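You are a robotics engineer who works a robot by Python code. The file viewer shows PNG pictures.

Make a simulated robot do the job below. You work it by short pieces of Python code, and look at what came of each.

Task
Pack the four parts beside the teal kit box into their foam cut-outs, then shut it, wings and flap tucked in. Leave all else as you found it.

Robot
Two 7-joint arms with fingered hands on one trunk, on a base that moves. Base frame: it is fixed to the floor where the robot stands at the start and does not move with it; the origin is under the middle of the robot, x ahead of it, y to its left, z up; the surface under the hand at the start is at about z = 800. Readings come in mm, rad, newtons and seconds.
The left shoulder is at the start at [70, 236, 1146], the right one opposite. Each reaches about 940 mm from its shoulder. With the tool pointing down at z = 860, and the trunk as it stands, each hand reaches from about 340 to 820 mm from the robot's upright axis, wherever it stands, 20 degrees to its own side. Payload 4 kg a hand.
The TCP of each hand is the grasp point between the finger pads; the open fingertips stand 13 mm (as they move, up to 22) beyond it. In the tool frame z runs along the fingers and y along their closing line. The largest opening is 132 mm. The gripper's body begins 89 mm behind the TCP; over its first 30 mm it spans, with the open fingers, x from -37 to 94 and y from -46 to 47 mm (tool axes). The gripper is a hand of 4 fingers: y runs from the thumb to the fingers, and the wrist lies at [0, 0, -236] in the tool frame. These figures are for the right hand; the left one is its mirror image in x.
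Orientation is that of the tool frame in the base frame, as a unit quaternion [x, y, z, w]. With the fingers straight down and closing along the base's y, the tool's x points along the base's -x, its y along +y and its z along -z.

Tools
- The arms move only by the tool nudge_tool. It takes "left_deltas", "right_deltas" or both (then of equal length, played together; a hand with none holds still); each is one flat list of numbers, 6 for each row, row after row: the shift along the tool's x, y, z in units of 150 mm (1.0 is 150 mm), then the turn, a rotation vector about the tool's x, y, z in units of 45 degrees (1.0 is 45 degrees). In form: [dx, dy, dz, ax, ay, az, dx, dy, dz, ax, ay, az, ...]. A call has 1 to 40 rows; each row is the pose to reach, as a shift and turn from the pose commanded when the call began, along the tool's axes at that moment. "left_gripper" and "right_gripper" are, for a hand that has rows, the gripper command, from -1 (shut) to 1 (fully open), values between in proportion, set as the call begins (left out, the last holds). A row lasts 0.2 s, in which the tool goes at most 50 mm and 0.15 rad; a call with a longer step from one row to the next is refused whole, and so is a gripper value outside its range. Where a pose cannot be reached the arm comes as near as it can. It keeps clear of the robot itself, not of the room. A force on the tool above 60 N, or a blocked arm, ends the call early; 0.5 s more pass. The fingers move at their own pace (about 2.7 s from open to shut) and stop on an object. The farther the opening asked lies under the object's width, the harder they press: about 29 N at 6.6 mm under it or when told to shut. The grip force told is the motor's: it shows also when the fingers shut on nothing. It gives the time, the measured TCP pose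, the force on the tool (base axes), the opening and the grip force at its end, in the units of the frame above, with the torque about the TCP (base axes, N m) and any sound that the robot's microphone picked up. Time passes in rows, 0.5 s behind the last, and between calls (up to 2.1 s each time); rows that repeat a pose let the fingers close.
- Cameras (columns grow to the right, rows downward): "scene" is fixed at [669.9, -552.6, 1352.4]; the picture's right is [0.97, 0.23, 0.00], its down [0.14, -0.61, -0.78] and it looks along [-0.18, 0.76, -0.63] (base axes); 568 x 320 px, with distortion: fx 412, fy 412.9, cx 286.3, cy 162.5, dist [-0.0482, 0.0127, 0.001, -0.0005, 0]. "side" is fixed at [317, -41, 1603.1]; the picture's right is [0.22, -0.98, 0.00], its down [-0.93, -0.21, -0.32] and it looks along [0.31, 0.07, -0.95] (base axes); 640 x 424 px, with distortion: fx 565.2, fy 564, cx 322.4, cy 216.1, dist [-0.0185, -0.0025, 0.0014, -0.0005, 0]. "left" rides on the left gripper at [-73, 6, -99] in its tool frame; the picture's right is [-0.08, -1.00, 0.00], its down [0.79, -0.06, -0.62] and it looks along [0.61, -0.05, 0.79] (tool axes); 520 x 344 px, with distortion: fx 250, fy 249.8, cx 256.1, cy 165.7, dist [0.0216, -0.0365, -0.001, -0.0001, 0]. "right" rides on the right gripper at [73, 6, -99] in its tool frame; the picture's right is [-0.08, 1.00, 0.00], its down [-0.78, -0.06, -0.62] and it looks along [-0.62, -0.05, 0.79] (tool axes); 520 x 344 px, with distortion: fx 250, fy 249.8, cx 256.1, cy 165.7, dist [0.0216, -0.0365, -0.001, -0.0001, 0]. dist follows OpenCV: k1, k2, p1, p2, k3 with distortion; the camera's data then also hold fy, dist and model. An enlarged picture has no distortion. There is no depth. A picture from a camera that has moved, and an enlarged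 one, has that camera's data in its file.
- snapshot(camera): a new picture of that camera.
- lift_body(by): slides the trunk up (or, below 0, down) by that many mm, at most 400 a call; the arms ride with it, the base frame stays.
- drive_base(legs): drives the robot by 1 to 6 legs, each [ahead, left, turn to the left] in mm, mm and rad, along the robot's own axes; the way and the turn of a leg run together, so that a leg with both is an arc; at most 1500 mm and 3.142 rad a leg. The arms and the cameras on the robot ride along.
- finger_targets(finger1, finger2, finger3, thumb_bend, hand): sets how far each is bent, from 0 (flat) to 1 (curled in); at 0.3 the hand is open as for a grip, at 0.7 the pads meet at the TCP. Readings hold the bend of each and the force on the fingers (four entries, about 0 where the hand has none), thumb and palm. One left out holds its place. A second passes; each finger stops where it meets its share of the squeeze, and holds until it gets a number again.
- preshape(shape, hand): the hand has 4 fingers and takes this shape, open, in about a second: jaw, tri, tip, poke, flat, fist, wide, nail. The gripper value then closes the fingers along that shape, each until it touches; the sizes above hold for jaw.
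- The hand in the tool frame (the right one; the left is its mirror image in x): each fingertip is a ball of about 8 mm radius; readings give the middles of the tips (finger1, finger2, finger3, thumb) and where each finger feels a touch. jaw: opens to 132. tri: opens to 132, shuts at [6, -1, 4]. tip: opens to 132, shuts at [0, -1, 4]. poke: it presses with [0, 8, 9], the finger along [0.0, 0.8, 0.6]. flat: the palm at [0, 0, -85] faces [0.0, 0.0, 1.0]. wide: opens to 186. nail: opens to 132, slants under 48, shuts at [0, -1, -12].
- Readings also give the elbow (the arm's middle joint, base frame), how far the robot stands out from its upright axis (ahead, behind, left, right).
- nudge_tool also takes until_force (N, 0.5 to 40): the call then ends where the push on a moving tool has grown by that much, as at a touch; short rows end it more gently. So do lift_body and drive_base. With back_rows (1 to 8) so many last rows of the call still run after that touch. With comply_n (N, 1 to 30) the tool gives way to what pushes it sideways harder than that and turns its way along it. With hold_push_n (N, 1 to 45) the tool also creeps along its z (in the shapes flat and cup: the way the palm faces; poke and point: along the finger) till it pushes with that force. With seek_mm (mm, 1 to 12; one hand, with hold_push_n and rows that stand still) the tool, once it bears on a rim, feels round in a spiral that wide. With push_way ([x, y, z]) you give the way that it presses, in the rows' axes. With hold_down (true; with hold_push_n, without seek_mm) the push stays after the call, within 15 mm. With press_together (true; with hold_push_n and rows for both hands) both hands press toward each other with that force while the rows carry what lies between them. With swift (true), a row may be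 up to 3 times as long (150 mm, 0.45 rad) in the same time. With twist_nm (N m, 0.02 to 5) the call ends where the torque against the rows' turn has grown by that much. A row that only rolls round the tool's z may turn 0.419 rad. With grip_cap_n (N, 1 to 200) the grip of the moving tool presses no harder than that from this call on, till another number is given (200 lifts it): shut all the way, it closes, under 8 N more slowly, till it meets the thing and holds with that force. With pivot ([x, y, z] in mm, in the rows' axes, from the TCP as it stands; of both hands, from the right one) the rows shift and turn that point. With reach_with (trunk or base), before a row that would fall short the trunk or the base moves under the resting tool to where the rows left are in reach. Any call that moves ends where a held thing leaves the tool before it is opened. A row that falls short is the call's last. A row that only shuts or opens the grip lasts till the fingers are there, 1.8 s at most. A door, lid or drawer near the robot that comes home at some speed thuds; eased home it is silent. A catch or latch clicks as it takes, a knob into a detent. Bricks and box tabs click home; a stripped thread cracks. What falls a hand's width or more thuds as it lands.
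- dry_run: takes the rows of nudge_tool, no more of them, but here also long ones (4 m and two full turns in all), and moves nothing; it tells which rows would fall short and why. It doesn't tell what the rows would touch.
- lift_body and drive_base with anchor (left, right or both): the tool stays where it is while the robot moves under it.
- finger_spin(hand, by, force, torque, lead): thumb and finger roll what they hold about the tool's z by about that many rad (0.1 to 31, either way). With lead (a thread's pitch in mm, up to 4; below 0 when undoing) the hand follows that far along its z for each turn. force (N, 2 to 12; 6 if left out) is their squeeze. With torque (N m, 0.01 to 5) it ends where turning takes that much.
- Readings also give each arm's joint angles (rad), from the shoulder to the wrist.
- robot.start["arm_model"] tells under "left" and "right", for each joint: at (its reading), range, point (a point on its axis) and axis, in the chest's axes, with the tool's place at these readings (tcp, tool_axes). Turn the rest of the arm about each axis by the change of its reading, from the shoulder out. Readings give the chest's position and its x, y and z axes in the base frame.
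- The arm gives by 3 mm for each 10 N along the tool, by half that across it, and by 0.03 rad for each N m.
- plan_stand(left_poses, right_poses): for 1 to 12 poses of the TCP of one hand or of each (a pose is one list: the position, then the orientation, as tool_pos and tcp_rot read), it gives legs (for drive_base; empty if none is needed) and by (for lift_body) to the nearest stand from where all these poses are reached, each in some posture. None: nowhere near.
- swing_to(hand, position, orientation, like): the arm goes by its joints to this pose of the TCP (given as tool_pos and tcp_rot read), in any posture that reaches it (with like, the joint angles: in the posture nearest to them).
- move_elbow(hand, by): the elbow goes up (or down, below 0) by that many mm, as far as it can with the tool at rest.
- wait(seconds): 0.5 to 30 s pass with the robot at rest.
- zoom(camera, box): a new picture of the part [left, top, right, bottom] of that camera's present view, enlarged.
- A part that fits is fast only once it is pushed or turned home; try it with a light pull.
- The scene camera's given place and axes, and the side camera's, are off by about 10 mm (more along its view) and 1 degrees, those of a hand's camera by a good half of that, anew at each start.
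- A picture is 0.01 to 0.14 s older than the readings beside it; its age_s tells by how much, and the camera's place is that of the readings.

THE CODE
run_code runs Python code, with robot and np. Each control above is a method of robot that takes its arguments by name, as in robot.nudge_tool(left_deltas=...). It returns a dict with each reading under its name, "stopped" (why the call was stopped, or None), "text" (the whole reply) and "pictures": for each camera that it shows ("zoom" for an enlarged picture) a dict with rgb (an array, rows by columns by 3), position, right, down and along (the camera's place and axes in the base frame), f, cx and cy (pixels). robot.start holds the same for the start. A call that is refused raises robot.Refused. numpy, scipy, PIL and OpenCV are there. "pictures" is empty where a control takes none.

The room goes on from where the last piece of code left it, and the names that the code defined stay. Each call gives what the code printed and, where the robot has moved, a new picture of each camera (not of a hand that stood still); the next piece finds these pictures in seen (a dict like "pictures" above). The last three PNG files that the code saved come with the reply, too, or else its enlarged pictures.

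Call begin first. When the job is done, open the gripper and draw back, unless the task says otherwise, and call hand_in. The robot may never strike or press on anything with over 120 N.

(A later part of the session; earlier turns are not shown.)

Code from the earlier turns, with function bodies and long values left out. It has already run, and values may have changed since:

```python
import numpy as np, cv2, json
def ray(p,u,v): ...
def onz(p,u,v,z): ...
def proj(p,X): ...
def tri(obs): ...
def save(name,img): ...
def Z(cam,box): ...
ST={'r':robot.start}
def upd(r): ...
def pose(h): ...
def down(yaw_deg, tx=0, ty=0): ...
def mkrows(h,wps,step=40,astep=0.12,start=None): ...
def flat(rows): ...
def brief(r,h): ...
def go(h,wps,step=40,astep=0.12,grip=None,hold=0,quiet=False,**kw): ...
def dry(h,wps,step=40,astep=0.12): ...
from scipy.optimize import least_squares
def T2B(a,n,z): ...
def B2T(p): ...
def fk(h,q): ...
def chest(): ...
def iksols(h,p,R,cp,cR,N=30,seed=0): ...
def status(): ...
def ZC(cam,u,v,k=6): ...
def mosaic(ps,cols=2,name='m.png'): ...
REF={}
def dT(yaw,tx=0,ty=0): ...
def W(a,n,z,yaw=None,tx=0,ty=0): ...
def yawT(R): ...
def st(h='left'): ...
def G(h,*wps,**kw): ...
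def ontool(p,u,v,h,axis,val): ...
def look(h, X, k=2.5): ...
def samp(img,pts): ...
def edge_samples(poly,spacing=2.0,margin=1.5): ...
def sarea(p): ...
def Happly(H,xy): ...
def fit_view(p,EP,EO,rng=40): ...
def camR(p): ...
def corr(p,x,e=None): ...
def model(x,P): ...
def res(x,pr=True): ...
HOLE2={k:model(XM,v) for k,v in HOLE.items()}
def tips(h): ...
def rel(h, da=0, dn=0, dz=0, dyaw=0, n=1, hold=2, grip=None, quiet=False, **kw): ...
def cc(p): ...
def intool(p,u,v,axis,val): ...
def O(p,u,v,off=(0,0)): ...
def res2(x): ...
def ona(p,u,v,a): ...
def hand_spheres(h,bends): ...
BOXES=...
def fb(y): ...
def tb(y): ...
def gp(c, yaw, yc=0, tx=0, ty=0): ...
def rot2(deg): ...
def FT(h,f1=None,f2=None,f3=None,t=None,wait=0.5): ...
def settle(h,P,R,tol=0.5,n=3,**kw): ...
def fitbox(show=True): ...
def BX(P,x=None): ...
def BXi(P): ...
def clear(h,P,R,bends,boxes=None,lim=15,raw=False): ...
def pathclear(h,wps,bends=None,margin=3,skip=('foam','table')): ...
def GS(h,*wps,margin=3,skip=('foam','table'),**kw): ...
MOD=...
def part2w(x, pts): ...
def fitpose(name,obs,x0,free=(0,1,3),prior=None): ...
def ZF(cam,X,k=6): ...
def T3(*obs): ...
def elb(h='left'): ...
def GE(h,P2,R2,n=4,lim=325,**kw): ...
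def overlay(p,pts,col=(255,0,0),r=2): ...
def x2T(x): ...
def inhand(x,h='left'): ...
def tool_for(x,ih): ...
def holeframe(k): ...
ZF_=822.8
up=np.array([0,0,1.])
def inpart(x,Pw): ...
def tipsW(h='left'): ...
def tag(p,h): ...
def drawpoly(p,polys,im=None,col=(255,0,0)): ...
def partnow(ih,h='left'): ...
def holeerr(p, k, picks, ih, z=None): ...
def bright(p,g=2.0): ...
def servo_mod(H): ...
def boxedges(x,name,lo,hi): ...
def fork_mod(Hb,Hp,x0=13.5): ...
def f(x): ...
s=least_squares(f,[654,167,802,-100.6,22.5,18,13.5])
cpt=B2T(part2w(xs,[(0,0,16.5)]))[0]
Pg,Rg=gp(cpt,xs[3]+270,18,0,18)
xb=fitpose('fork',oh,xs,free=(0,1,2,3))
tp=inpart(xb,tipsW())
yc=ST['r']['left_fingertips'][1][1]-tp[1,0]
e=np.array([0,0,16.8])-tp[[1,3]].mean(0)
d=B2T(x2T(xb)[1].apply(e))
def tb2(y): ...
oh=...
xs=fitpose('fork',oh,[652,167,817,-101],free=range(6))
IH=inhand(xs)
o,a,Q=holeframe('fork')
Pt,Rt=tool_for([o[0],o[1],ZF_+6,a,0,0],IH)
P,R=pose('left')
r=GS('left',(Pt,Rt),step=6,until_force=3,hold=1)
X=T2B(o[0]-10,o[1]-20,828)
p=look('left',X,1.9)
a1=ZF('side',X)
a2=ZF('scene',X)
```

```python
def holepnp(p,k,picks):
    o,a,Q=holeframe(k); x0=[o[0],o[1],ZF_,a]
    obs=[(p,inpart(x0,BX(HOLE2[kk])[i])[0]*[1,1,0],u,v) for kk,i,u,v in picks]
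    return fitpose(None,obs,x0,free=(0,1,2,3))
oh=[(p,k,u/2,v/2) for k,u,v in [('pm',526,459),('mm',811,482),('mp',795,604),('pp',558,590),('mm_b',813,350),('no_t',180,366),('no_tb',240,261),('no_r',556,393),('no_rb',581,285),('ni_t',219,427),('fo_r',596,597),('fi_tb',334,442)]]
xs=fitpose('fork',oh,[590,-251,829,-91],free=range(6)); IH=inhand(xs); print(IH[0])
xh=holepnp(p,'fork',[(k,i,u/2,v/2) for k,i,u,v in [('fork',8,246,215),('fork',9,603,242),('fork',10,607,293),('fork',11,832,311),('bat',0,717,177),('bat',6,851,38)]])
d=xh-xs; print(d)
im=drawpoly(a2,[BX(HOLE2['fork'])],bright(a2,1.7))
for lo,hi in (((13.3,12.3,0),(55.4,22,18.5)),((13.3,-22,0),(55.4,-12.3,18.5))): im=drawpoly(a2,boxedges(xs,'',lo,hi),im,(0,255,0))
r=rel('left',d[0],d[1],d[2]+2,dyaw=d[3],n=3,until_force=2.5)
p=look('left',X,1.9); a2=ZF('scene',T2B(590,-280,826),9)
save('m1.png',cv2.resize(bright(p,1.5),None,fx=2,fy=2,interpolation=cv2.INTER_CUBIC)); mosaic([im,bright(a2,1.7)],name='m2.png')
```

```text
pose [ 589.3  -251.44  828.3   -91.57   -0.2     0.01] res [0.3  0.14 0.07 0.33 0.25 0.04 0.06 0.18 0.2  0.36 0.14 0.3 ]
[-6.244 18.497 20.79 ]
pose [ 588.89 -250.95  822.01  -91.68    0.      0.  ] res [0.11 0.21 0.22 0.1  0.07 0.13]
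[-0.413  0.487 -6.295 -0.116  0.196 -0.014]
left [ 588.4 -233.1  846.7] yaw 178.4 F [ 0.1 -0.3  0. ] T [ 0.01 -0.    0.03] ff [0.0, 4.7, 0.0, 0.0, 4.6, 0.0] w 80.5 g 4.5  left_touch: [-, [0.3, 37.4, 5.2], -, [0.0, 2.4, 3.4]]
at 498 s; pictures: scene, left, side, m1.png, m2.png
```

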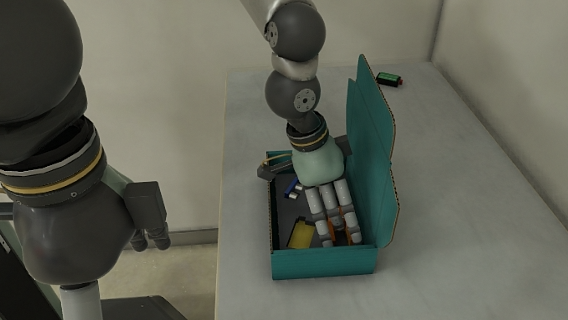

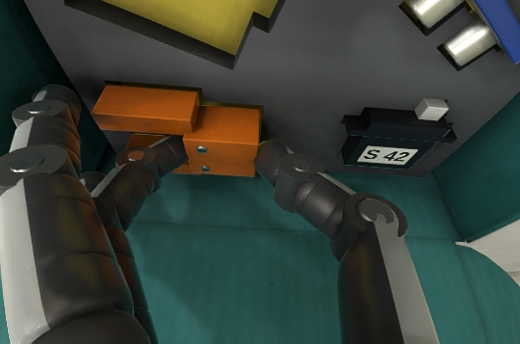

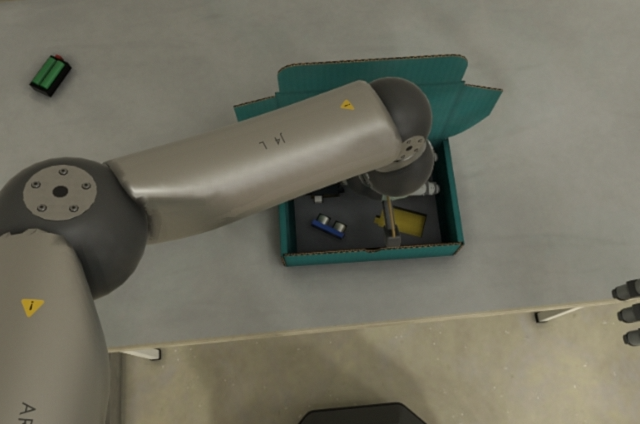

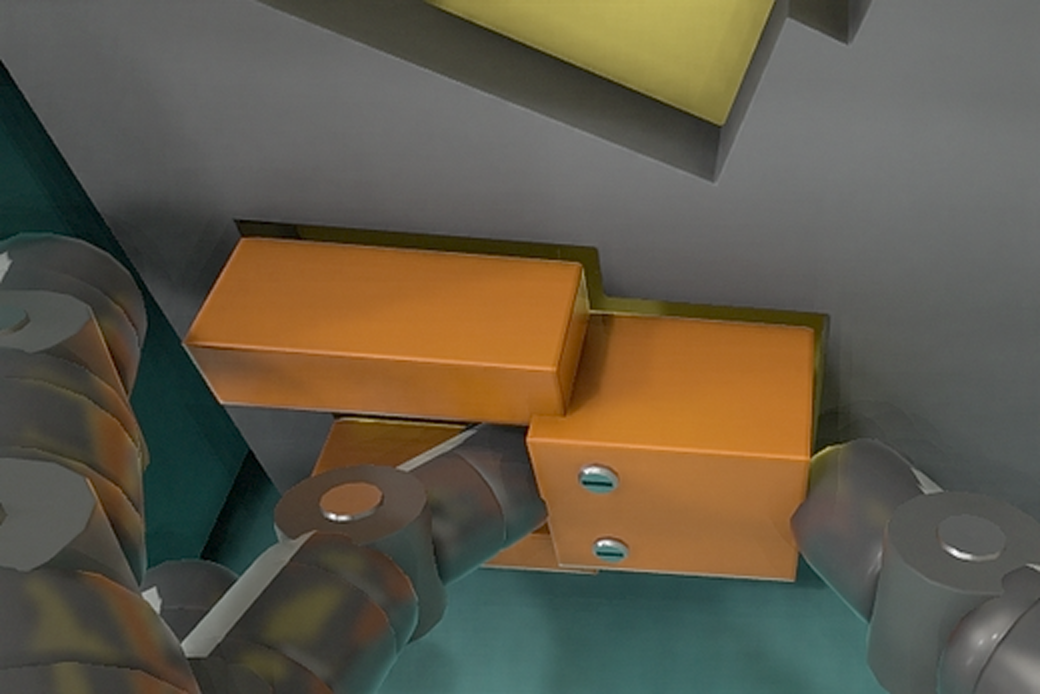

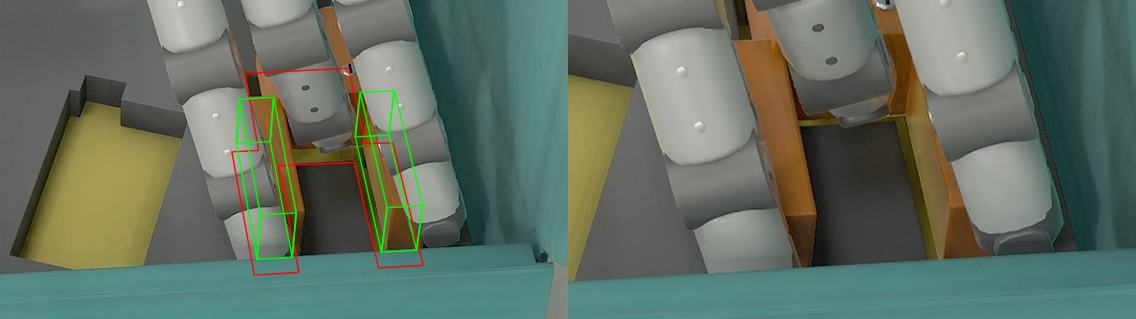

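```python
r=rel('left',-0.3,0.3,-0.5,n=1,hold=0)
r=rel('left',0,0,-9,n=9,hold=0,until_force=2.5); print(B2T(partnow(IH)[0]),tips('left'))
p=look('left',X,1.9); a2=ZF('scene',T2B(590,-280,826),9)
mosaic([bright(p,1.5),bright(a2,1.7)],name='m1.png')
```

```text
left [ 588.4 -233.1  846.8] yaw 178.4 F [ 0.2 -0.1  0.2] T [0.03 0.   0.02] ff [0.2, 4.7, 0.0, 0.0, 4.6, 0.0] w 80.5 g 5.0  left_touch: [-, [0.4, 36.9, 5.1], -, [0.2, 3.1, 3.2]]
left [ 587.9 -230.9  838.5] yaw 178.4 F [0.2 0.3 0.2] T [ 0.01 -0.01 -0.02] ff [0.0, 5.1, 0.0, 0.1, 4.8, 0.0] w 80.5 g 5.4  left_touch: [-, [-0.5, 36.4, 6.4], -, [-0.1, 2.3, 3.0]]
[ 587.86  -249.392  816.804] [[ 564.001 -317.95   832.856]
 [ 588.105 -273.904  833.286]
 [ 607.702 -317.661  846.642]
 [ 588.847 -225.305  835.486]]
at 500 s; pictures: scene, left, side, m1.png
```

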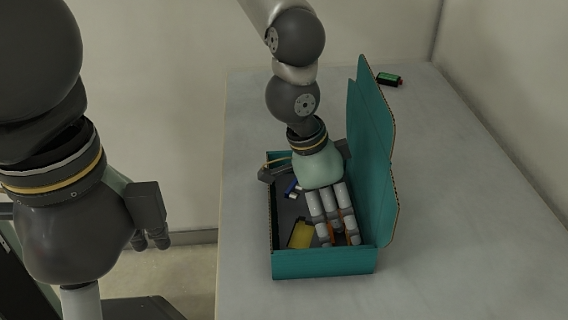

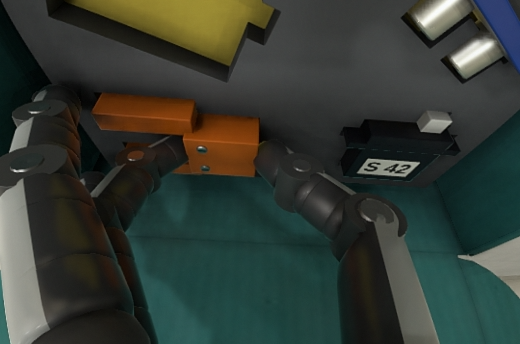

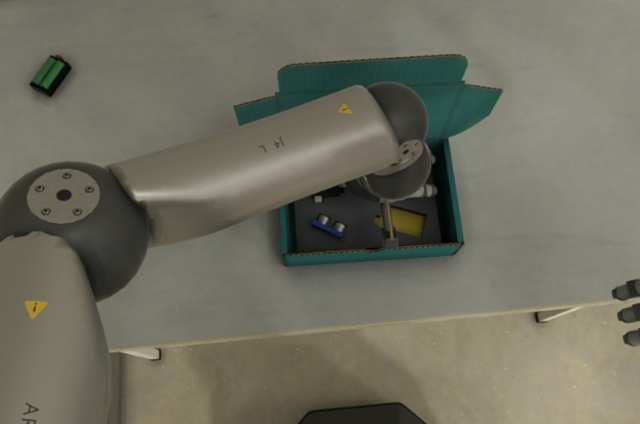

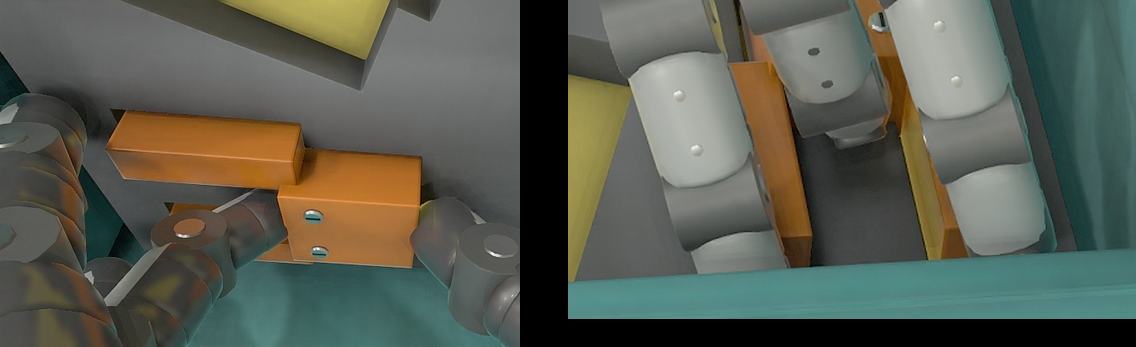

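```python
r=FT('left',f2=.45,t=.665,wait=1.5)
r=rel('left',dz=15,n=5,until_force=2.5)
r=rel('left',da=-15,dz=50,n=5)
p=look('left',X,2.2); a2=ZF('scene',T2B(570,-240,826),4)
mosaic([bright(p,1.4),bright(a2,1.4)],name='m1.png')
```

```text
bend [0.17, 0.45, 0.17, 0.66] tips [[-22.2, 87.7, -1.2], [0.1, 50.0, 5.7], [23.6, 86.2, -0.9], [0.7, -16.0, 2.8]] ff [0.1, 0.1, 0.0, 0.0, 0.2, 0.1] touch None F [ 0.3 -0.1  0.9]
left [ 587.6 -231.6  852.7] yaw 178.4 F [ 0.7  0.1 -0.3] T [-0.02  0.02  0.  ] ff [0.0, 0.0, 0.0, 0.0, 0.1, 0.0] w 91.1 g 0.1 
left [ 573.5 -231.7  902.6] yaw 178.4 F [-1.1  0.2 -0.6] T [ 0.    0.01 -0.03] ff [0.0, 0.1, 0.1, 0.0, 0.0, 0.0] w 91.1 g 0.0
at 506 s; pictures: scene, left, side, m1.png
```

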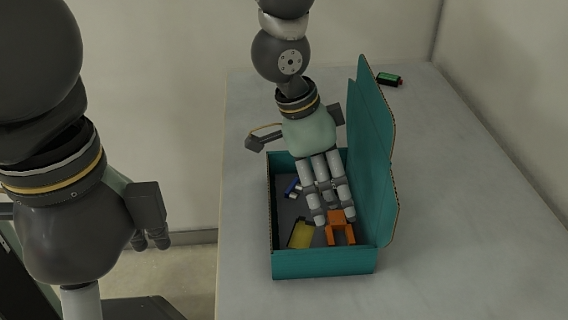

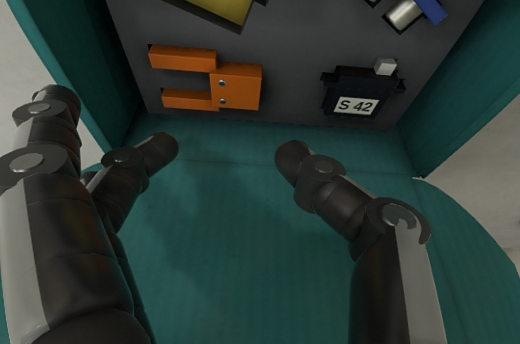

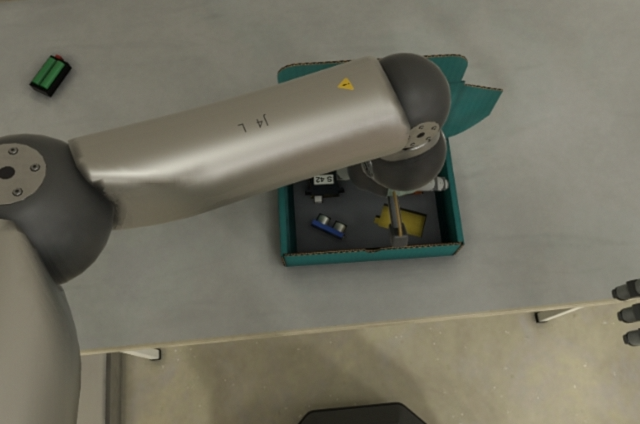

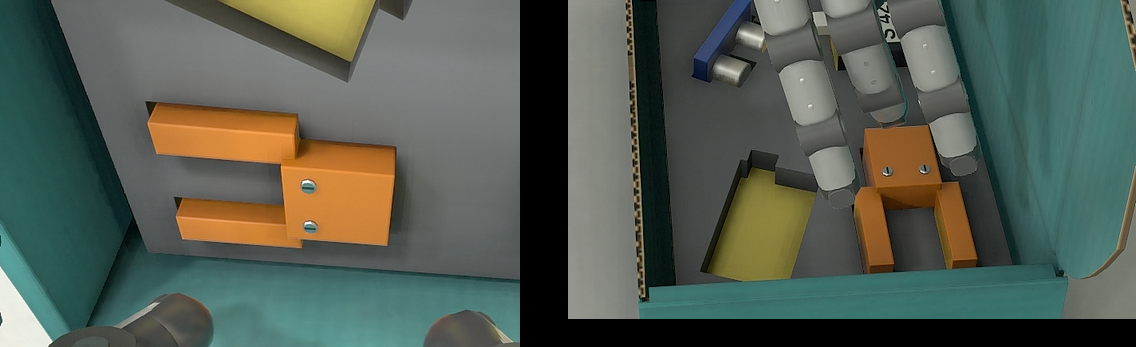

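```python
q=REF['bat_sd']; qs=REF['bat_sc']
for uv in [(305,92),(406,138),(175,268),(282,319)]: print(B2T(onz(cc(q),*uv,819)))
GS('left',W(520,-200,960,175,0,10),W(450,0,1050,160),W(440,60,1140,160))
r=upd(robot.preshape(shape='jaw',hand='left'))
status()
```

```text
[865.043 260.292 819.   ]
[847.573 231.948 819.   ]
[812.212 292.347 819.   ]
[793.626 262.707 819.   ]
left tcpT [ 439.097   62.153 1140.1  ] yaw 159.9 zT [-0.001 -0.002 -1.   ] elbowT [ 251.54   282.601 1492.1  ] q [2.374, 0.878, -2.164, 2.159, -1.351, 0.433, 0.833] F [-0.252 -0.128  0.4  ] w 91.1 g 0.1 stop None
base [63.8, -192.6, 0.304] T [   1.161 -202.889    0.   ] chest [65.9, -191.4, 1329.4] out [490.0, 288.0, 564.0, 628.0]
left tcpT [ 440.362   62.163 1139.1  ] elbowT [ 251.54   282.601 1492.1  ] q [2.372, 0.878, -2.164, 2.159, -1.349, 0.433, 0.833]
right tcpT [ 339.8   -521.109 1039.2  ] elbowT [ 191.555 -755.364 1411.3  ] q [2.32, 1.208, -2.328, 2.473, -1.353, 0.115, 1.182]
at 510 s; pictures: scene, left, side
```

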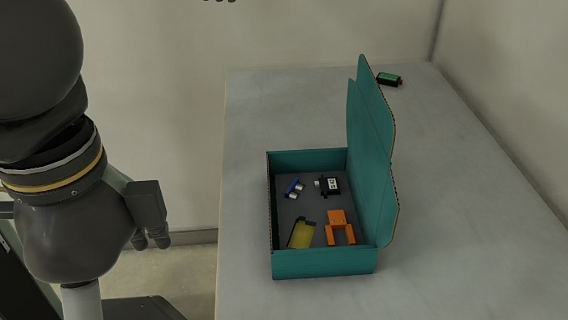

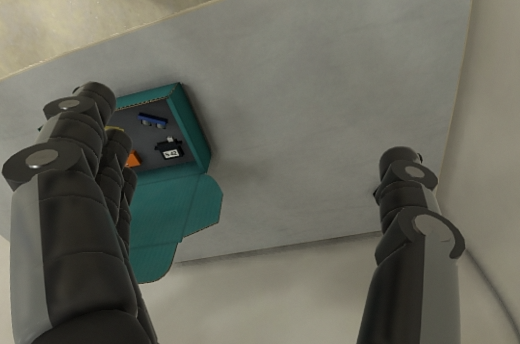

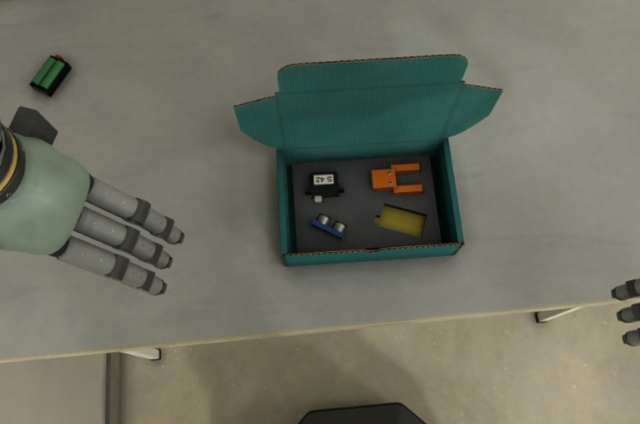

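```python
def drive_to(a,n,head,first_turn=False):
    x,y,th=ST['r']['robot x, y, heading']; tgt=T2B(a,n,0)[:2]; th2=np.radians(18+head)
    if first_turn:
        d=rot2(-np.degrees(th2))@(tgt-[x,y]); legs=[[0,0,float(th2-th)],[float(d[0]),float(d[1]),0]]
    else:
        d=rot2(-np.degrees(th))@(tgt-[x,y]); legs=[[float(d[0]),float(d[1]),0],[0,0,float(th2-th)]]
    legs=[l for l in legs if abs(l[0])+abs(l[1])>2 or abs(l[2])>0.005]
    r=upd(robot.drive_base(legs=legs)); print(r['stopped']); status(); return r
assert B2T(pose('left')[0])[2]>1125
r=drive_to(125,-150,-33,first_turn=True)
```

```text
None
base [162.7, -102.8, -0.247] T [ 122.97  -148.046    0.   ] chest [168.9, -104.0, 1328.6] out [490.0, 288.0, 566.0, 627.0]
left tcpT [ 637.319 -159.131 1140.2  ] elbowT [ 596.315  130.832 1490.6  ] q [2.372, 0.878, -2.164, 2.161, -1.349, 0.433, 0.834]
right tcpT [ 243.889 -600.77  1039.4  ] elbowT [ -10.414 -719.391 1412.3  ] q [2.32, 1.208, -2.328, 2.475, -1.353, 0.117, 1.183]
at 514 s; pictures: scene, right, left, side
```

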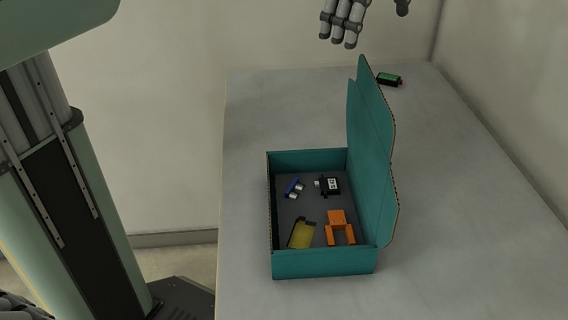

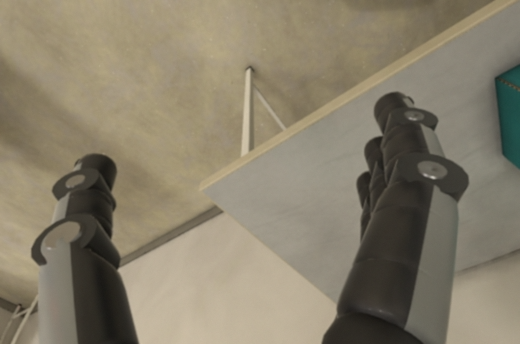

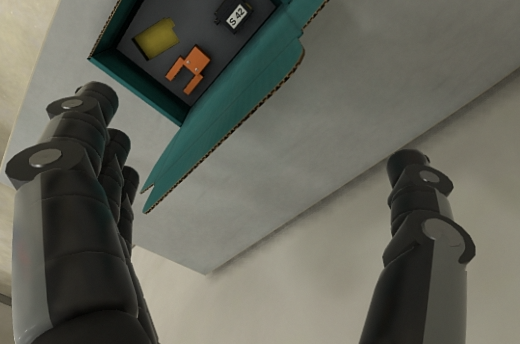

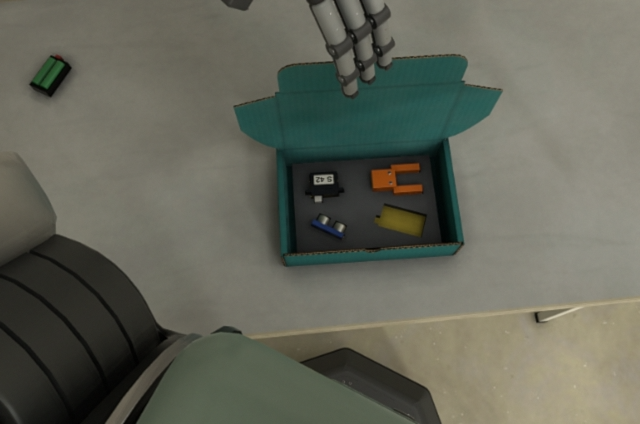

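```python
GE('left',*W(790,-60,1140,140),n=2,lim=320)
GE('left',*W(820,90,1020,149),n=4,lim=320)
dry('left',[W(825,250,860,149),W(825,250,820,149)])
GE('left',*W(820,220,900,149),n=4,lim=325)
```

```text
left tcpT [ 787.589  -58.439 1139.9  ] yaw 140.2 zT [-0.004  0.002 -1.   ] elbowT [ 589.399  154.529 1477.3  ] q [2.416, 0.953, -2.428, 1.667, -1.412, 0.436, 0.414] F [-0.024 -1.044 -0.5  ] w 131.5 g 0.1 stop None
left tcpT [ 819.637   93.915 1019.4  ] yaw 149.0 zT [ 0.004 -0.002 -1.   ] elbowT [ 572.41   234.597 1381.8  ] q [2.253, 1.292, -2.443, 1.51, -1.367, 0.183, 0.182] F [0.059 0.506 0.3  ] w 131.5 g 0.0 stop None
every row is in reach
left fingertips at the last pose, as now bent (base frame): [[667.0, 424.0, 815.0], [689.0, 419.0, 815.0], [712.0, 414.0, 815.0], [723.0, 565.0, 817.0]]
left tcpT [819.711 221.643 901.   ] yaw 149.0 zT [ 0.  0. -1.] elbowT [ 559.03   255.874 1331.3  ] q [1.904, 1.407, -2.396, 1.23, -1.112, 0.211, -0.129] F [-0.245 -1.077  0.1  ] w 131.5 g 0.1 stop None
at 524 s; pictures: scene, left, side
```

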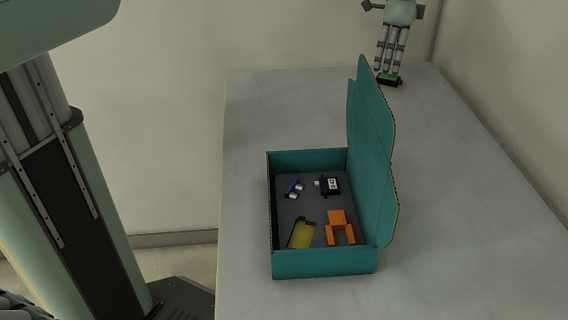

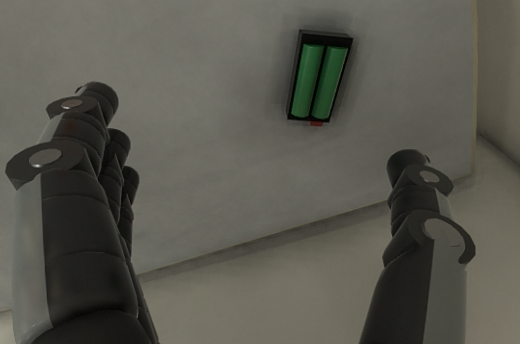

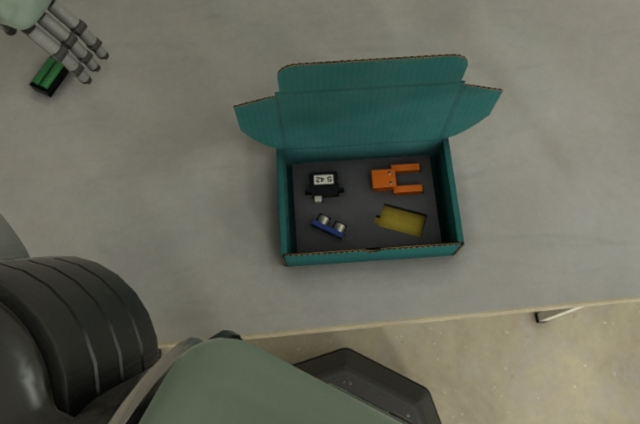

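```python
X=T2B(829.5,262,812)
p0=look('left',X,3)
GE('left',*W(822,245,865,149),n=1,lim=325)
p=look('left',X,2.2)
save('m1.png',np.vstack([cv2.resize(bright(q_,1.9),None,fx=2,fy=2,interpolation=cv2.INTER_CUBIC) for q_ in (p0,p)]))
```

```text
left tcpT [822.888 244.69  864.8  ] yaw 149.0 zT [ 0.  0. -1.] elbowT [ 568.91   245.829 1319.2  ] q [1.758, 1.36, -2.417, 1.131, -0.967, 0.302, -0.129] F [-0.128  0.252  1.4  ] w 131.5 g 0.0 stop None
at 525 s; pictures: scene, left, side, m1.png
```

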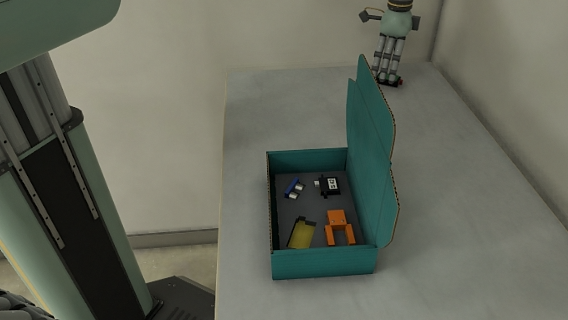

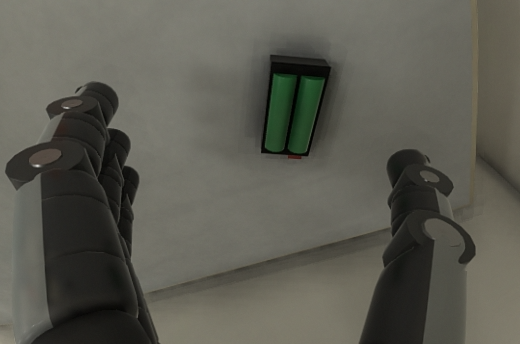

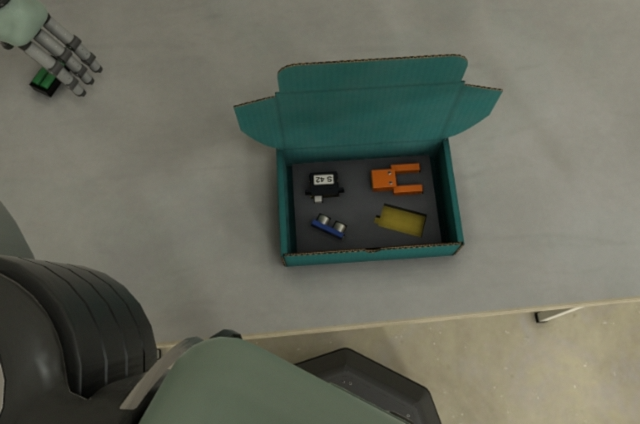

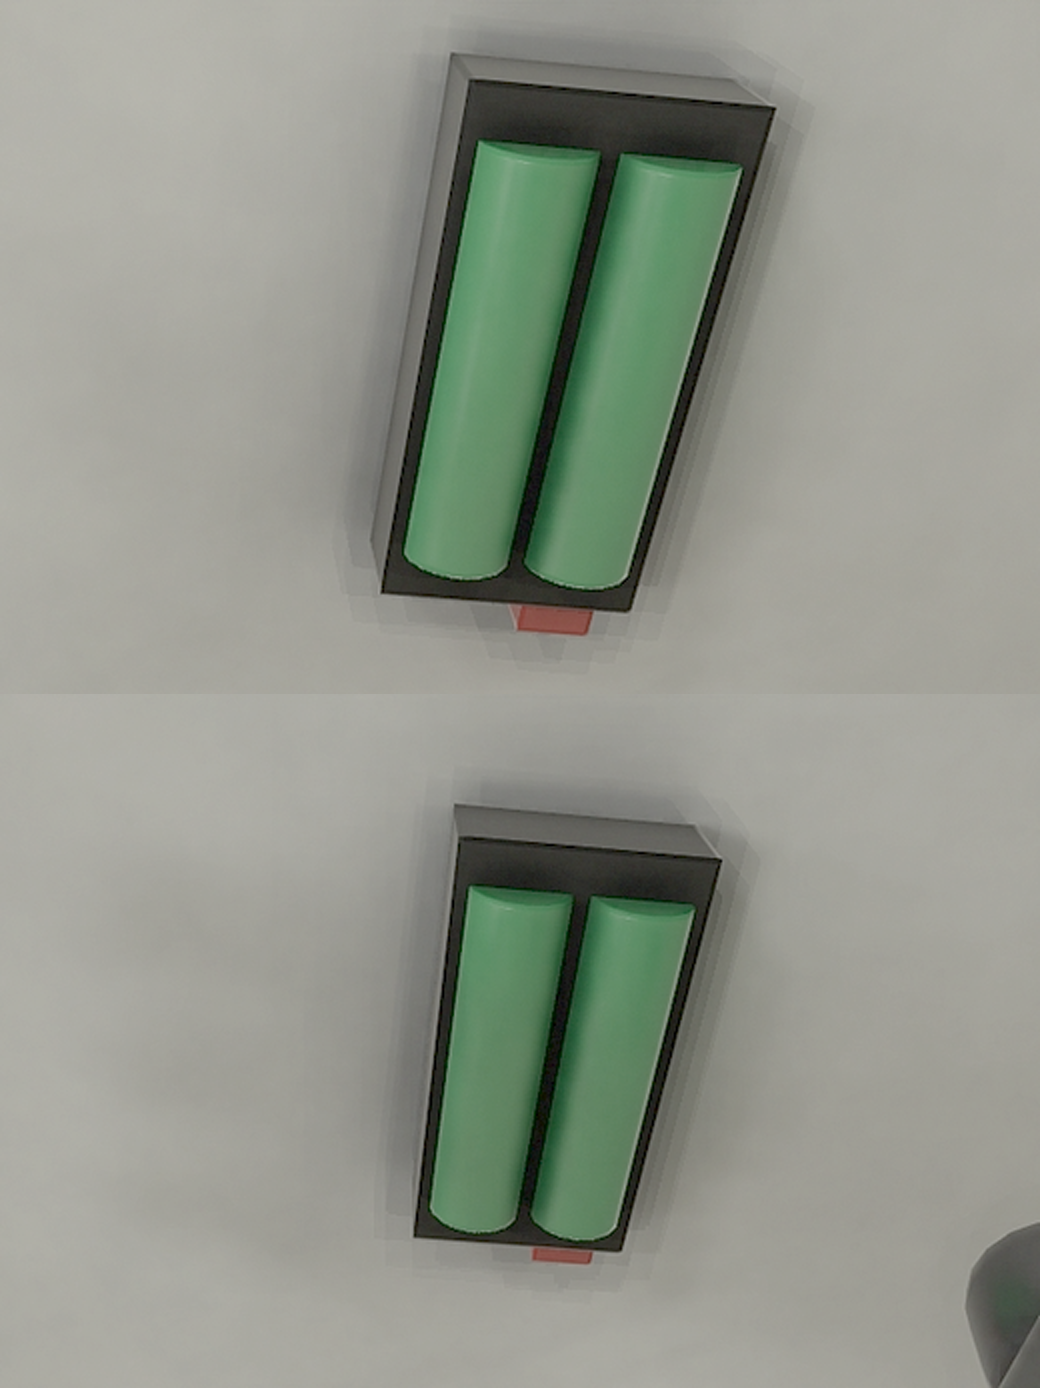

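```python
def bat_mod(H): return {n_+s_:(x*31.1,y*17.1,z) for n_,x,y in (('mm',-1,-1),('mp',-1,1),('pm',1,-1),('pp',1,1)) for s_,z in (('',H),('_b',0))}
o0=[(p0,k,u/2,v/2) for k,u,v in [('mm',470,79),('mp',777,107),('pm',381,593),('pp',631,612),('mm_b',452,52),('mp_b',733,80),('pm_b',371,540)]]
oh=[(p,k,u/2,(v-694)/2) for k,u,v in [('mm',459,837),('mp',722,859),('pm',414,1236),('pp',622,1251),('mm_b',455,803),('mp_b',695,825)]]
for ob in (o0,oh):
    def f(x):
        M=bat_mod(x[4]); return np.concatenate([proj(cc(q),part2w(x[:4],M[k]))[0]-[u,v] for q,k,u,v in ob])
    s=least_squares(f,[829,262,802,-31,18]); print(s.x,np.abs(s.fun).max())
MOD['bat']=bat_mod(s.x[4]); xs=np.r_[s.x[:4],0,0]
o,a,Q=holeframe('bat')
OBST=dict(BOXES); OBST['forkN']=([565,-305,800],[576,-262,831]); OBST['forkB']=([573,-266,800],[602,-232,835])
for yc,xc,ins in ((-12,4,3),(-16,4,3),(-19,4,3),(-16,6,3)):
    c=o+rot2(a)@[xc,0]; P_,R_=gp((c[0],c[1],ZF_-ins+14),a+180,yc,0,0); b=fb(yc+25)
    print(yc,xc,round(b,2),clear('left',P_,R_,[b,b,b,tb(yc-25)],OBST,lim=10))
    print('    open',clear('left',P_,R_,[b-.03,b-.03,b-.03,tb(yc-28)],OBST,lim=7))
```

```text
[829.459 264.22  802.432 -31.19   16.508] 0.9242143886292524
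[830.315 264.39  801.92  -31.22   16.574] 0.330545858069911
-12 4 0.67 [('front/th', 3.6), ('front/thtip', 9.0), ('foam/f1tip', 2.0), ('foam/f2tip', 2.0), ('foam/f3tip', 2.0), ('foam/thtip', 1.0), ('forkN/f2', 9.5), ('forkN/f2tip', 4.7), ('forkN/f3', 9.8), ('forkN/f3tip', 2.2), ('forkB/f3', 5.5), ('forkB/f3tip', 2.2)]
    open [('front/th', 2.7), ('foam/f1tip', 2.0), ('foam/f2tip', 2.0), ('foam/f3tip', 2.0), ('foam/thtip', 1.0), ('forkN/f2tip', 1.6), ('forkN/f3tip', -0.4), ('forkB/f3', 6.0), ('forkB/f3tip', -0.7)]
-16 4 0.69 [('front/th', 5.8), ('foam/f1tip', 2.0), ('foam/f2tip', 2.0), ('foam/f3tip', 2.0), ('foam/thtip', 1.0), ('forkN/f1tip', 10.0), ('forkN/f2', 8.9), ('forkN/f2tip', 4.1), ('forkN/f3', 9.3), ('forkN/f3tip', 1.9), ('forkB/f3', 4.9), ('forkB/f3tip', 1.5)]
    open [('front/th', 4.7), ('foam/f1tip', 2.0), ('foam/f2tip', 2.0), ('foam/f3tip', 2.0), ('foam/thtip', 1.0), ('forkN/f2tip', 1.2), ('forkN/f3tip', -0.5), ('forkB/f3', 5.5), ('forkB/f3tip', -1.3)]
-19 4 0.71 [('front/th', 7.4), ('foam/f1tip', 3.4), ('foam/f2tip', 3.4), ('foam/f3tip', 3.4), ('foam/thtip', 1.0), ('forkN/f2', 9.5), ('forkN/f2tip', 4.7), ('forkN/f3', 9.7), ('forkN/f3tip', 2.6), ('forkB/f3', 5.5), ('forkB/f3tip', 1.9)]
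    open [('front/th', 6.1), ('foam/f1tip', 2.0), ('foam/f2tip', 2.0), ('foam/f3tip', 2.0), ('foam/thtip', 1.0), ('forkN/f1tip', 6.9), ('forkN/f2tip', 0.9), ('forkN/f3tip', -0.7), ('forkB/f3', 5.2), ('forkB/f3tip', -1.7)]
-16 6 0.69 [('front/th', 6.4), ('foam/f1tip', 2.0), ('foam/f2tip', 2.0), ('foam/f3tip', 2.0), ('foam/thtip', 1.0), ('forkN/f1tip', 9.5), ('forkN/f2', 8.9), ('forkN/f2tip', 3.6), ('forkN/f3', 9.7), ('forkN/f3tip', 3.1), ('forkB/f3', 4.9), ('forkB/f3tip', 1.0)]
    open [('front/th', 5.3), ('foam/f1tip', 2.0), ('foam/f2tip', 2.0), ('foam/f3tip', 2.0), ('foam/thtip', 1.0), ('forkN/f1tip', 6.8), ('forkN/f2tip', 0.7), ('forkN/f3tip', 1.0), ('forkB/f3', 5.5), ('forkB/f3tip', -1.8)]
at 525 s; pictures: none, as the robot has not moved
```

```python
OBST['sens']=([503,-185,800],[545,-138,835])
for ins in (-30,-8,2):
  for b in ([0,.51,0,.52],[0,.47,0,.48]):
    P_,R_=gp((o[0],o[1],ZF_-ins+12.6),a+82,-0.7,0,0); print(ins,clear('left',P_,R_,b,OBST,lim=10))
r=upd(robot.preshape(shape='tip',hand='left'))
r=rel('left',grip=0.25,hold=5,quiet=True)
cpt=B2T(part2w(xs,[(0,0,12.4)]))[0]
Pg,Rg=gp(cpt,xs[3]+82,-0.7,0,0)
GE('left',Pg+[0,0,35],Rg,n=3,lim=325)
r=GS('left',(Pg+[0,0,3],Rg),step=6,hold=2,until_force=2.5); print(tips('left'))
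X=T2B(*cpt)
p=look('left',X,1.8); a1=ZF('side',X); a2=ZF('scene',X)
save('m1.png',cv2.resize(bright(p,1.9),None,fx=2,fy=2,interpolation=cv2.INTER_CUBIC))
mosaic([bright(a1,1.5),bright(a2,1.5)],name='m2.png')
```

```text
-30 []
-30 []
-8 [('front/f1', 9.0), ('front/f1tip', 5.9), ('right/f1', 7.3), ('right/f1tip', 5.2)]
-8 [('front/f1', 9.0), ('front/f1tip', 5.9), ('right/f1', 7.3), ('right/f1tip', 5.2), ('right/f2', 8.2), ('right/f2tip', 9.6)]
2 [('front/f1', 1.6), ('front/f1tip', 2.4), ('right/f1', 0.7), ('right/f1tip', 1.7), ('right/f3', 5.9), ('right/f3tip', 8.8), ('foam/f2tip', 1.6), ('foam/thtip', 0.6)]
2 [('front/f1', 1.6), ('front/f1tip', 2.4), ('right/f1', 0.7), ('right/f1tip', 1.7), ('right/f2', 7.2), ('right/f2tip', 9.6), ('right/f3', 5.9), ('right/f3tip', 8.8), ('foam/f2tip', 1.6), ('foam/thtip', 0.6)]
left tcpT [830.131 265.363 854.9  ] yaw 51.0 zT [ 0.  0. -1.] elbowT [ 578.906  232.907 1320.5  ] q [1.766, 1.299, -2.581, 1.045, -0.841, 0.424, -1.805] F [ 0.128 -0.252  0.   ] w 82.6 g 0.1 stop None
left tcpT [830.868 264.072 822.7  ] yaw 50.7 zT [ 0.005 -0.003 -1.   ] elbowT [ 583.828  221.845 1295.4  ] q [1.522, 1.272, -2.382, 0.969, -0.798, 0.431, -1.813] F [-0.609  1.039 -0.1  ] w 82.7 g 0.1 stop None
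[[766.06  346.805 835.354]
 [793.392 294.808 816.831]
 [736.848 311.013 834.706]
 [870.172 231.074 819.985]]
at 534 s; pictures: scene, left, side, m1.png, m2.png
```

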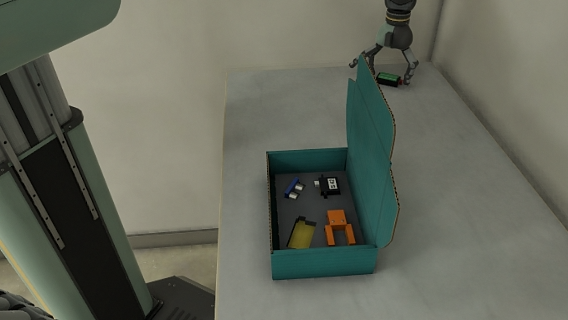

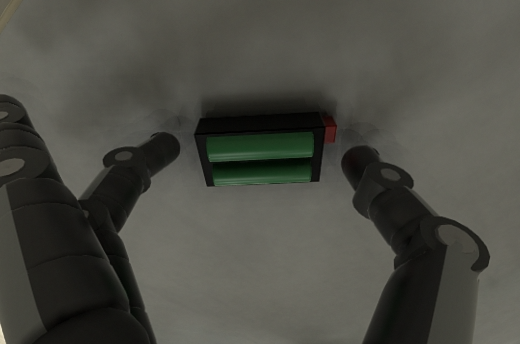

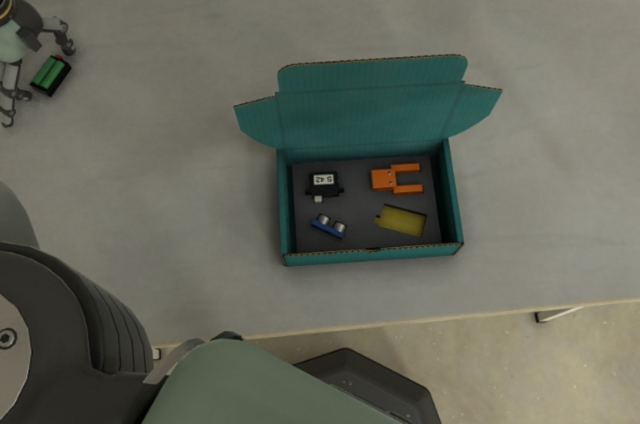

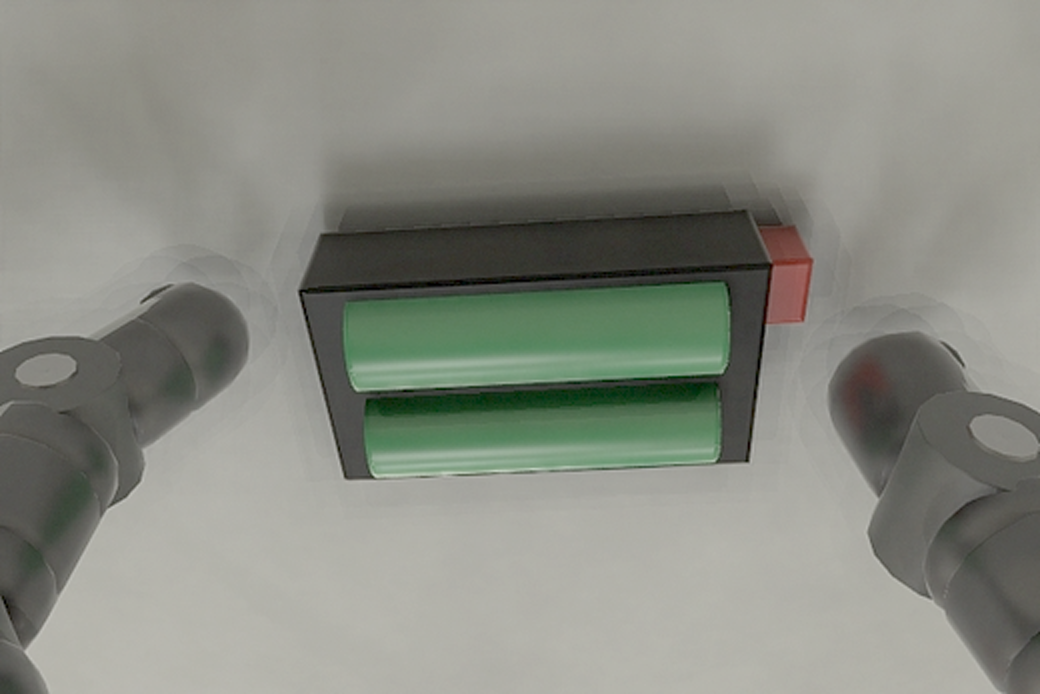

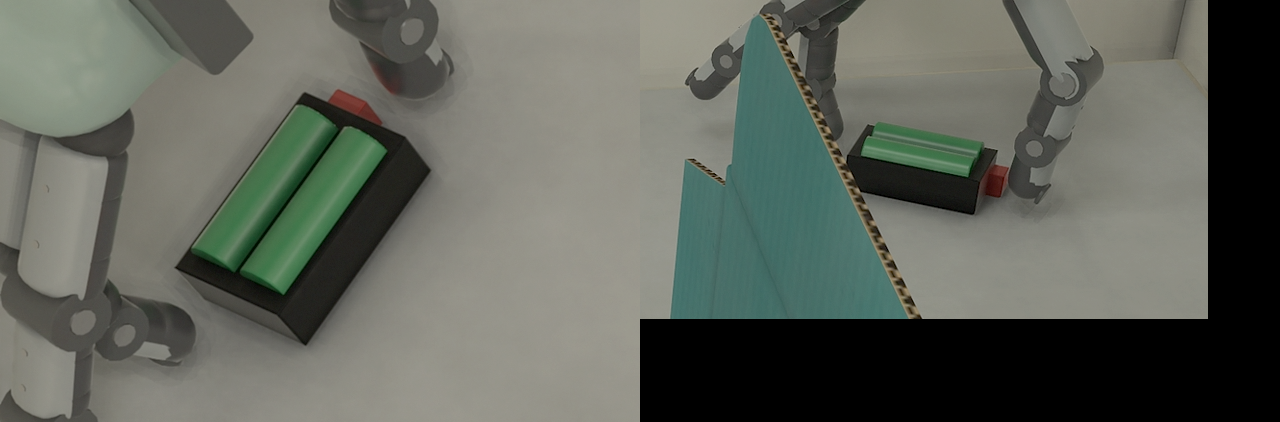

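```python
oh=[(p,k,u/2,v/2) for k,u,v in [('mp',300,290),('pp',773,264),('mm',344,479),('pm',750,463),('mp_b',320,233),('pp_b',748,209)]]
xb=fitpose('bat',oh,xs,free=(0,1,2,3)); print(inpart(xb,tipsW()[[1,3]]))
cpt=B2T(part2w(xb,[(0,-0.5,12.3)]))[0]
Pg,Rg=gp(cpt,xb[3]+81.5,-0.7,-2,-3)
r=GS('left',(Pg,Rg),step=3,hold=2,until_force=2.5); print(inpart(xb,tipsW()[[1,3]]))
p=look('left',X,1.8)
save('m1.png',cv2.resize(bright(p,1.9),None,fx=2,fy=2,interpolation=cv2.INTER_CUBIC))
```

```text
pose [830.6  262.43 803.45 -31.49   0.     0.  ] res [0.2  0.06 0.32 0.19 0.21 0.06]
[[-48.639   8.173  13.385]
 [ 50.125  -6.075  16.539]]
left tcpT [830.15  262.833 818.9  ] yaw 50.5 zT [ 0.006  0.066 -0.998] elbowT [ 583.99   221.372 1292.4  ] q [1.424, 1.265, -2.238, 0.979, -0.862, 0.312, -1.833] F [-0.604  0.407 -0.3  ] w 82.7 g 0.0 stop None
[[-48.745   7.231  11.698]
 [ 49.991  -7.495  10.492]]
at 535 s; pictures: scene, left, side, m1.png
```

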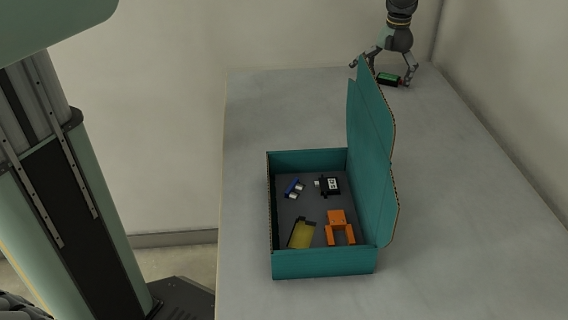

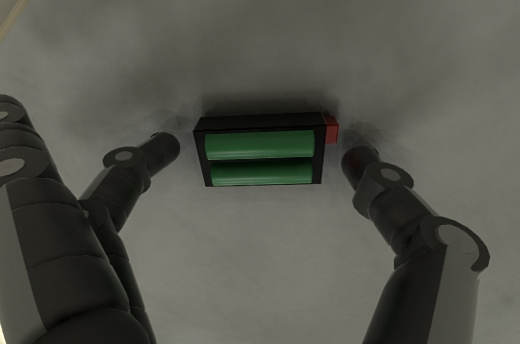

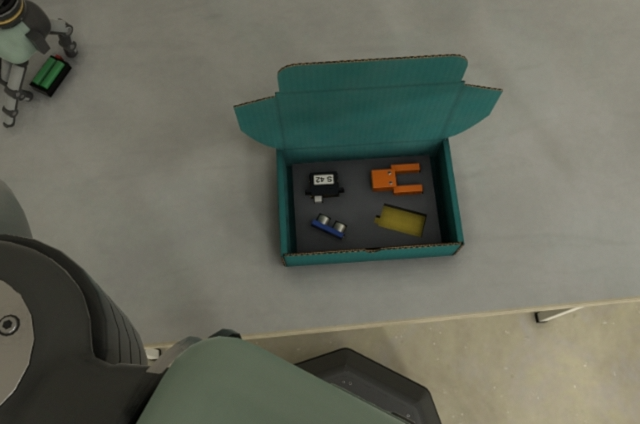

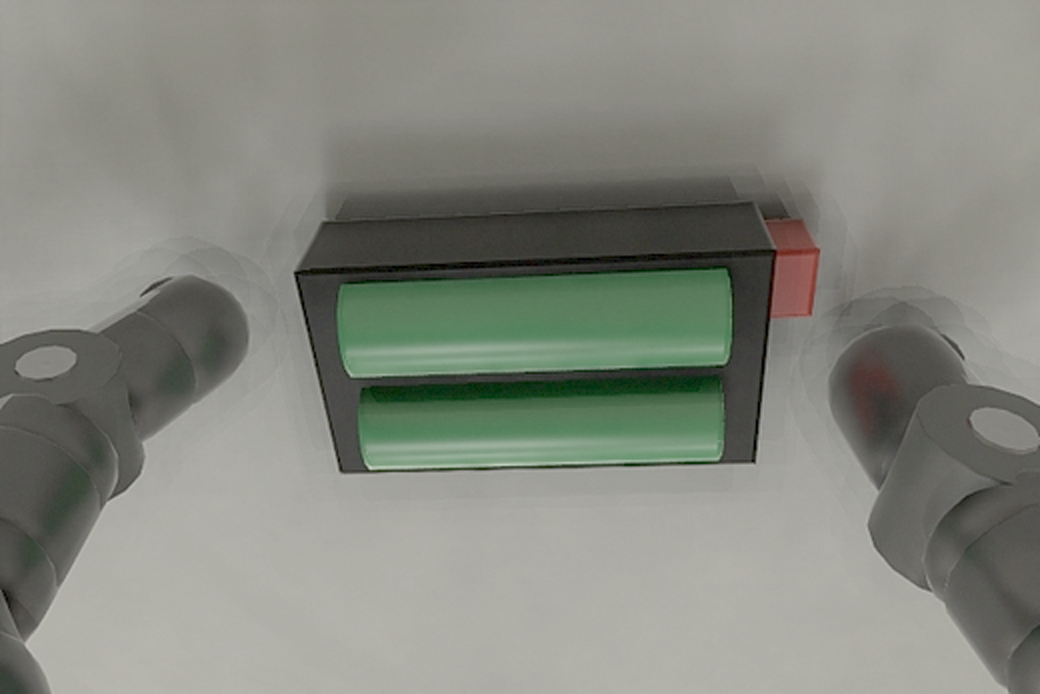

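```python
oh=[(p,k,u/2,v/2) for k,u,v in [('mp',295,271),('pp',776,249),('mm',339,473),('pm',756,463),('mp_b',325,222),('pp_b',754,201)]]
xb=fitpose('bat',oh,xs,free=(0,1,2,3)); tp=inpart(xb,tipsW()[[1,3]]); print(tp)
e=np.array([0,-0.7,12.4])-tp.mean(0); d=B2T(x2T(xb)[1].apply(e)); print(d)
r=rel('left',*d,hold=1)
r=rel('left',grip=-0.2,hold=12); print(r['left_bend'])
r=rel('left',dz=14,n=5); print(r['left_bend'])
r=FT('left',f1=0,f3=0,wait=3); r=FT('left',f1=0,f3=0,wait=1.5)
P,R=pose('left'); X=P+R.apply([0,0,8])
p=look('left',X,1.8); a1=ZF('side',X); a2=ZF('scene',X)
save('m1.png',cv2.resize(bright(p,1.9),None,fx=2,fy=2,interpolation=cv2.INTER_CUBIC))
mosaic([bright(a1,1.5),bright(a2,1.5)],name='m2.png')
```

```text
pose [830.72 262.85 801.54 -31.35   0.     0.  ] res [0.01 0.21 0.36 0.14 0.35 0.07]
[[-48.61    6.925  13.599]
 [ 50.092  -8.028  12.392]]
[-0.71   0.258 -0.596]
left [827.7 262.6 818.5] yaw 50.4 F [-0.5  1.1  0. ] T [-0.03  0.02  0.  ] ff [0.0, 0.0, 0.0, 0.0, 0.0, 0.1] w 82.7 g 0.0 
left [827.5 262.7 818.2] yaw 50.4 F [0.3 0.1 0.5] T [ 0.01 -0.01  0.02] ff [0.0, 11.5, 0.0, 0.0, 11.6, 0.0] w 56.8 g 11.6  left_touch: [-, [-1.1, 30.3, 5.6], -, [0.6, -33.0, 4.1]]
[0.26, 0.53, 0.26, 0.52]
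left [829.2 263.4 833.7] yaw 50.4 F [ 0.1 -0.6 -0.9] T [-0.01 -0.02  0.01] ff [0.0, 11.3, 0.0, 0.1, 11.3, 0.0] w 68.7 g 11.9  left_touch: [-, [-1.9, 30.1, 5.2], -, [0.9, -33.0, 4.2]]
[0.26, 0.54, 0.26, 0.52]
bend [0.06, 0.54, 0.05, 0.52] tips [[-23.1, 97.8, -8.4], [0.1, 34.9, 4.8], [22.7, 99.6, -8.9], [-0.2, -38.6, 4.5]] ff [0.1, 11.4, 0.0, 0.0, 11.4, 0.1] touch [None, [-0.6, 30.4, 5.0], None, [1.6, -33.6, 3.7]] F [-0.3 -0.5 -0.6]
bend [0.01, 0.54, 0.0, 0.52] tips [[-22.6, 101.5, -12.5], [0.1, 34.9, 4.8], [22.8, 104.3, -13.8], [-0.2, -38.6, 4.5]] ff [0.0, 11.4, 0.0, 0.1, 11.4, 0.1] touch [None, [-1.2, 30.0, 5.4], None, [0.7, -33.0, 4.3]] F [-0.1 -1.  -0.1]
at 547 s; pictures: scene, left, side, m1.png, m2.png
```

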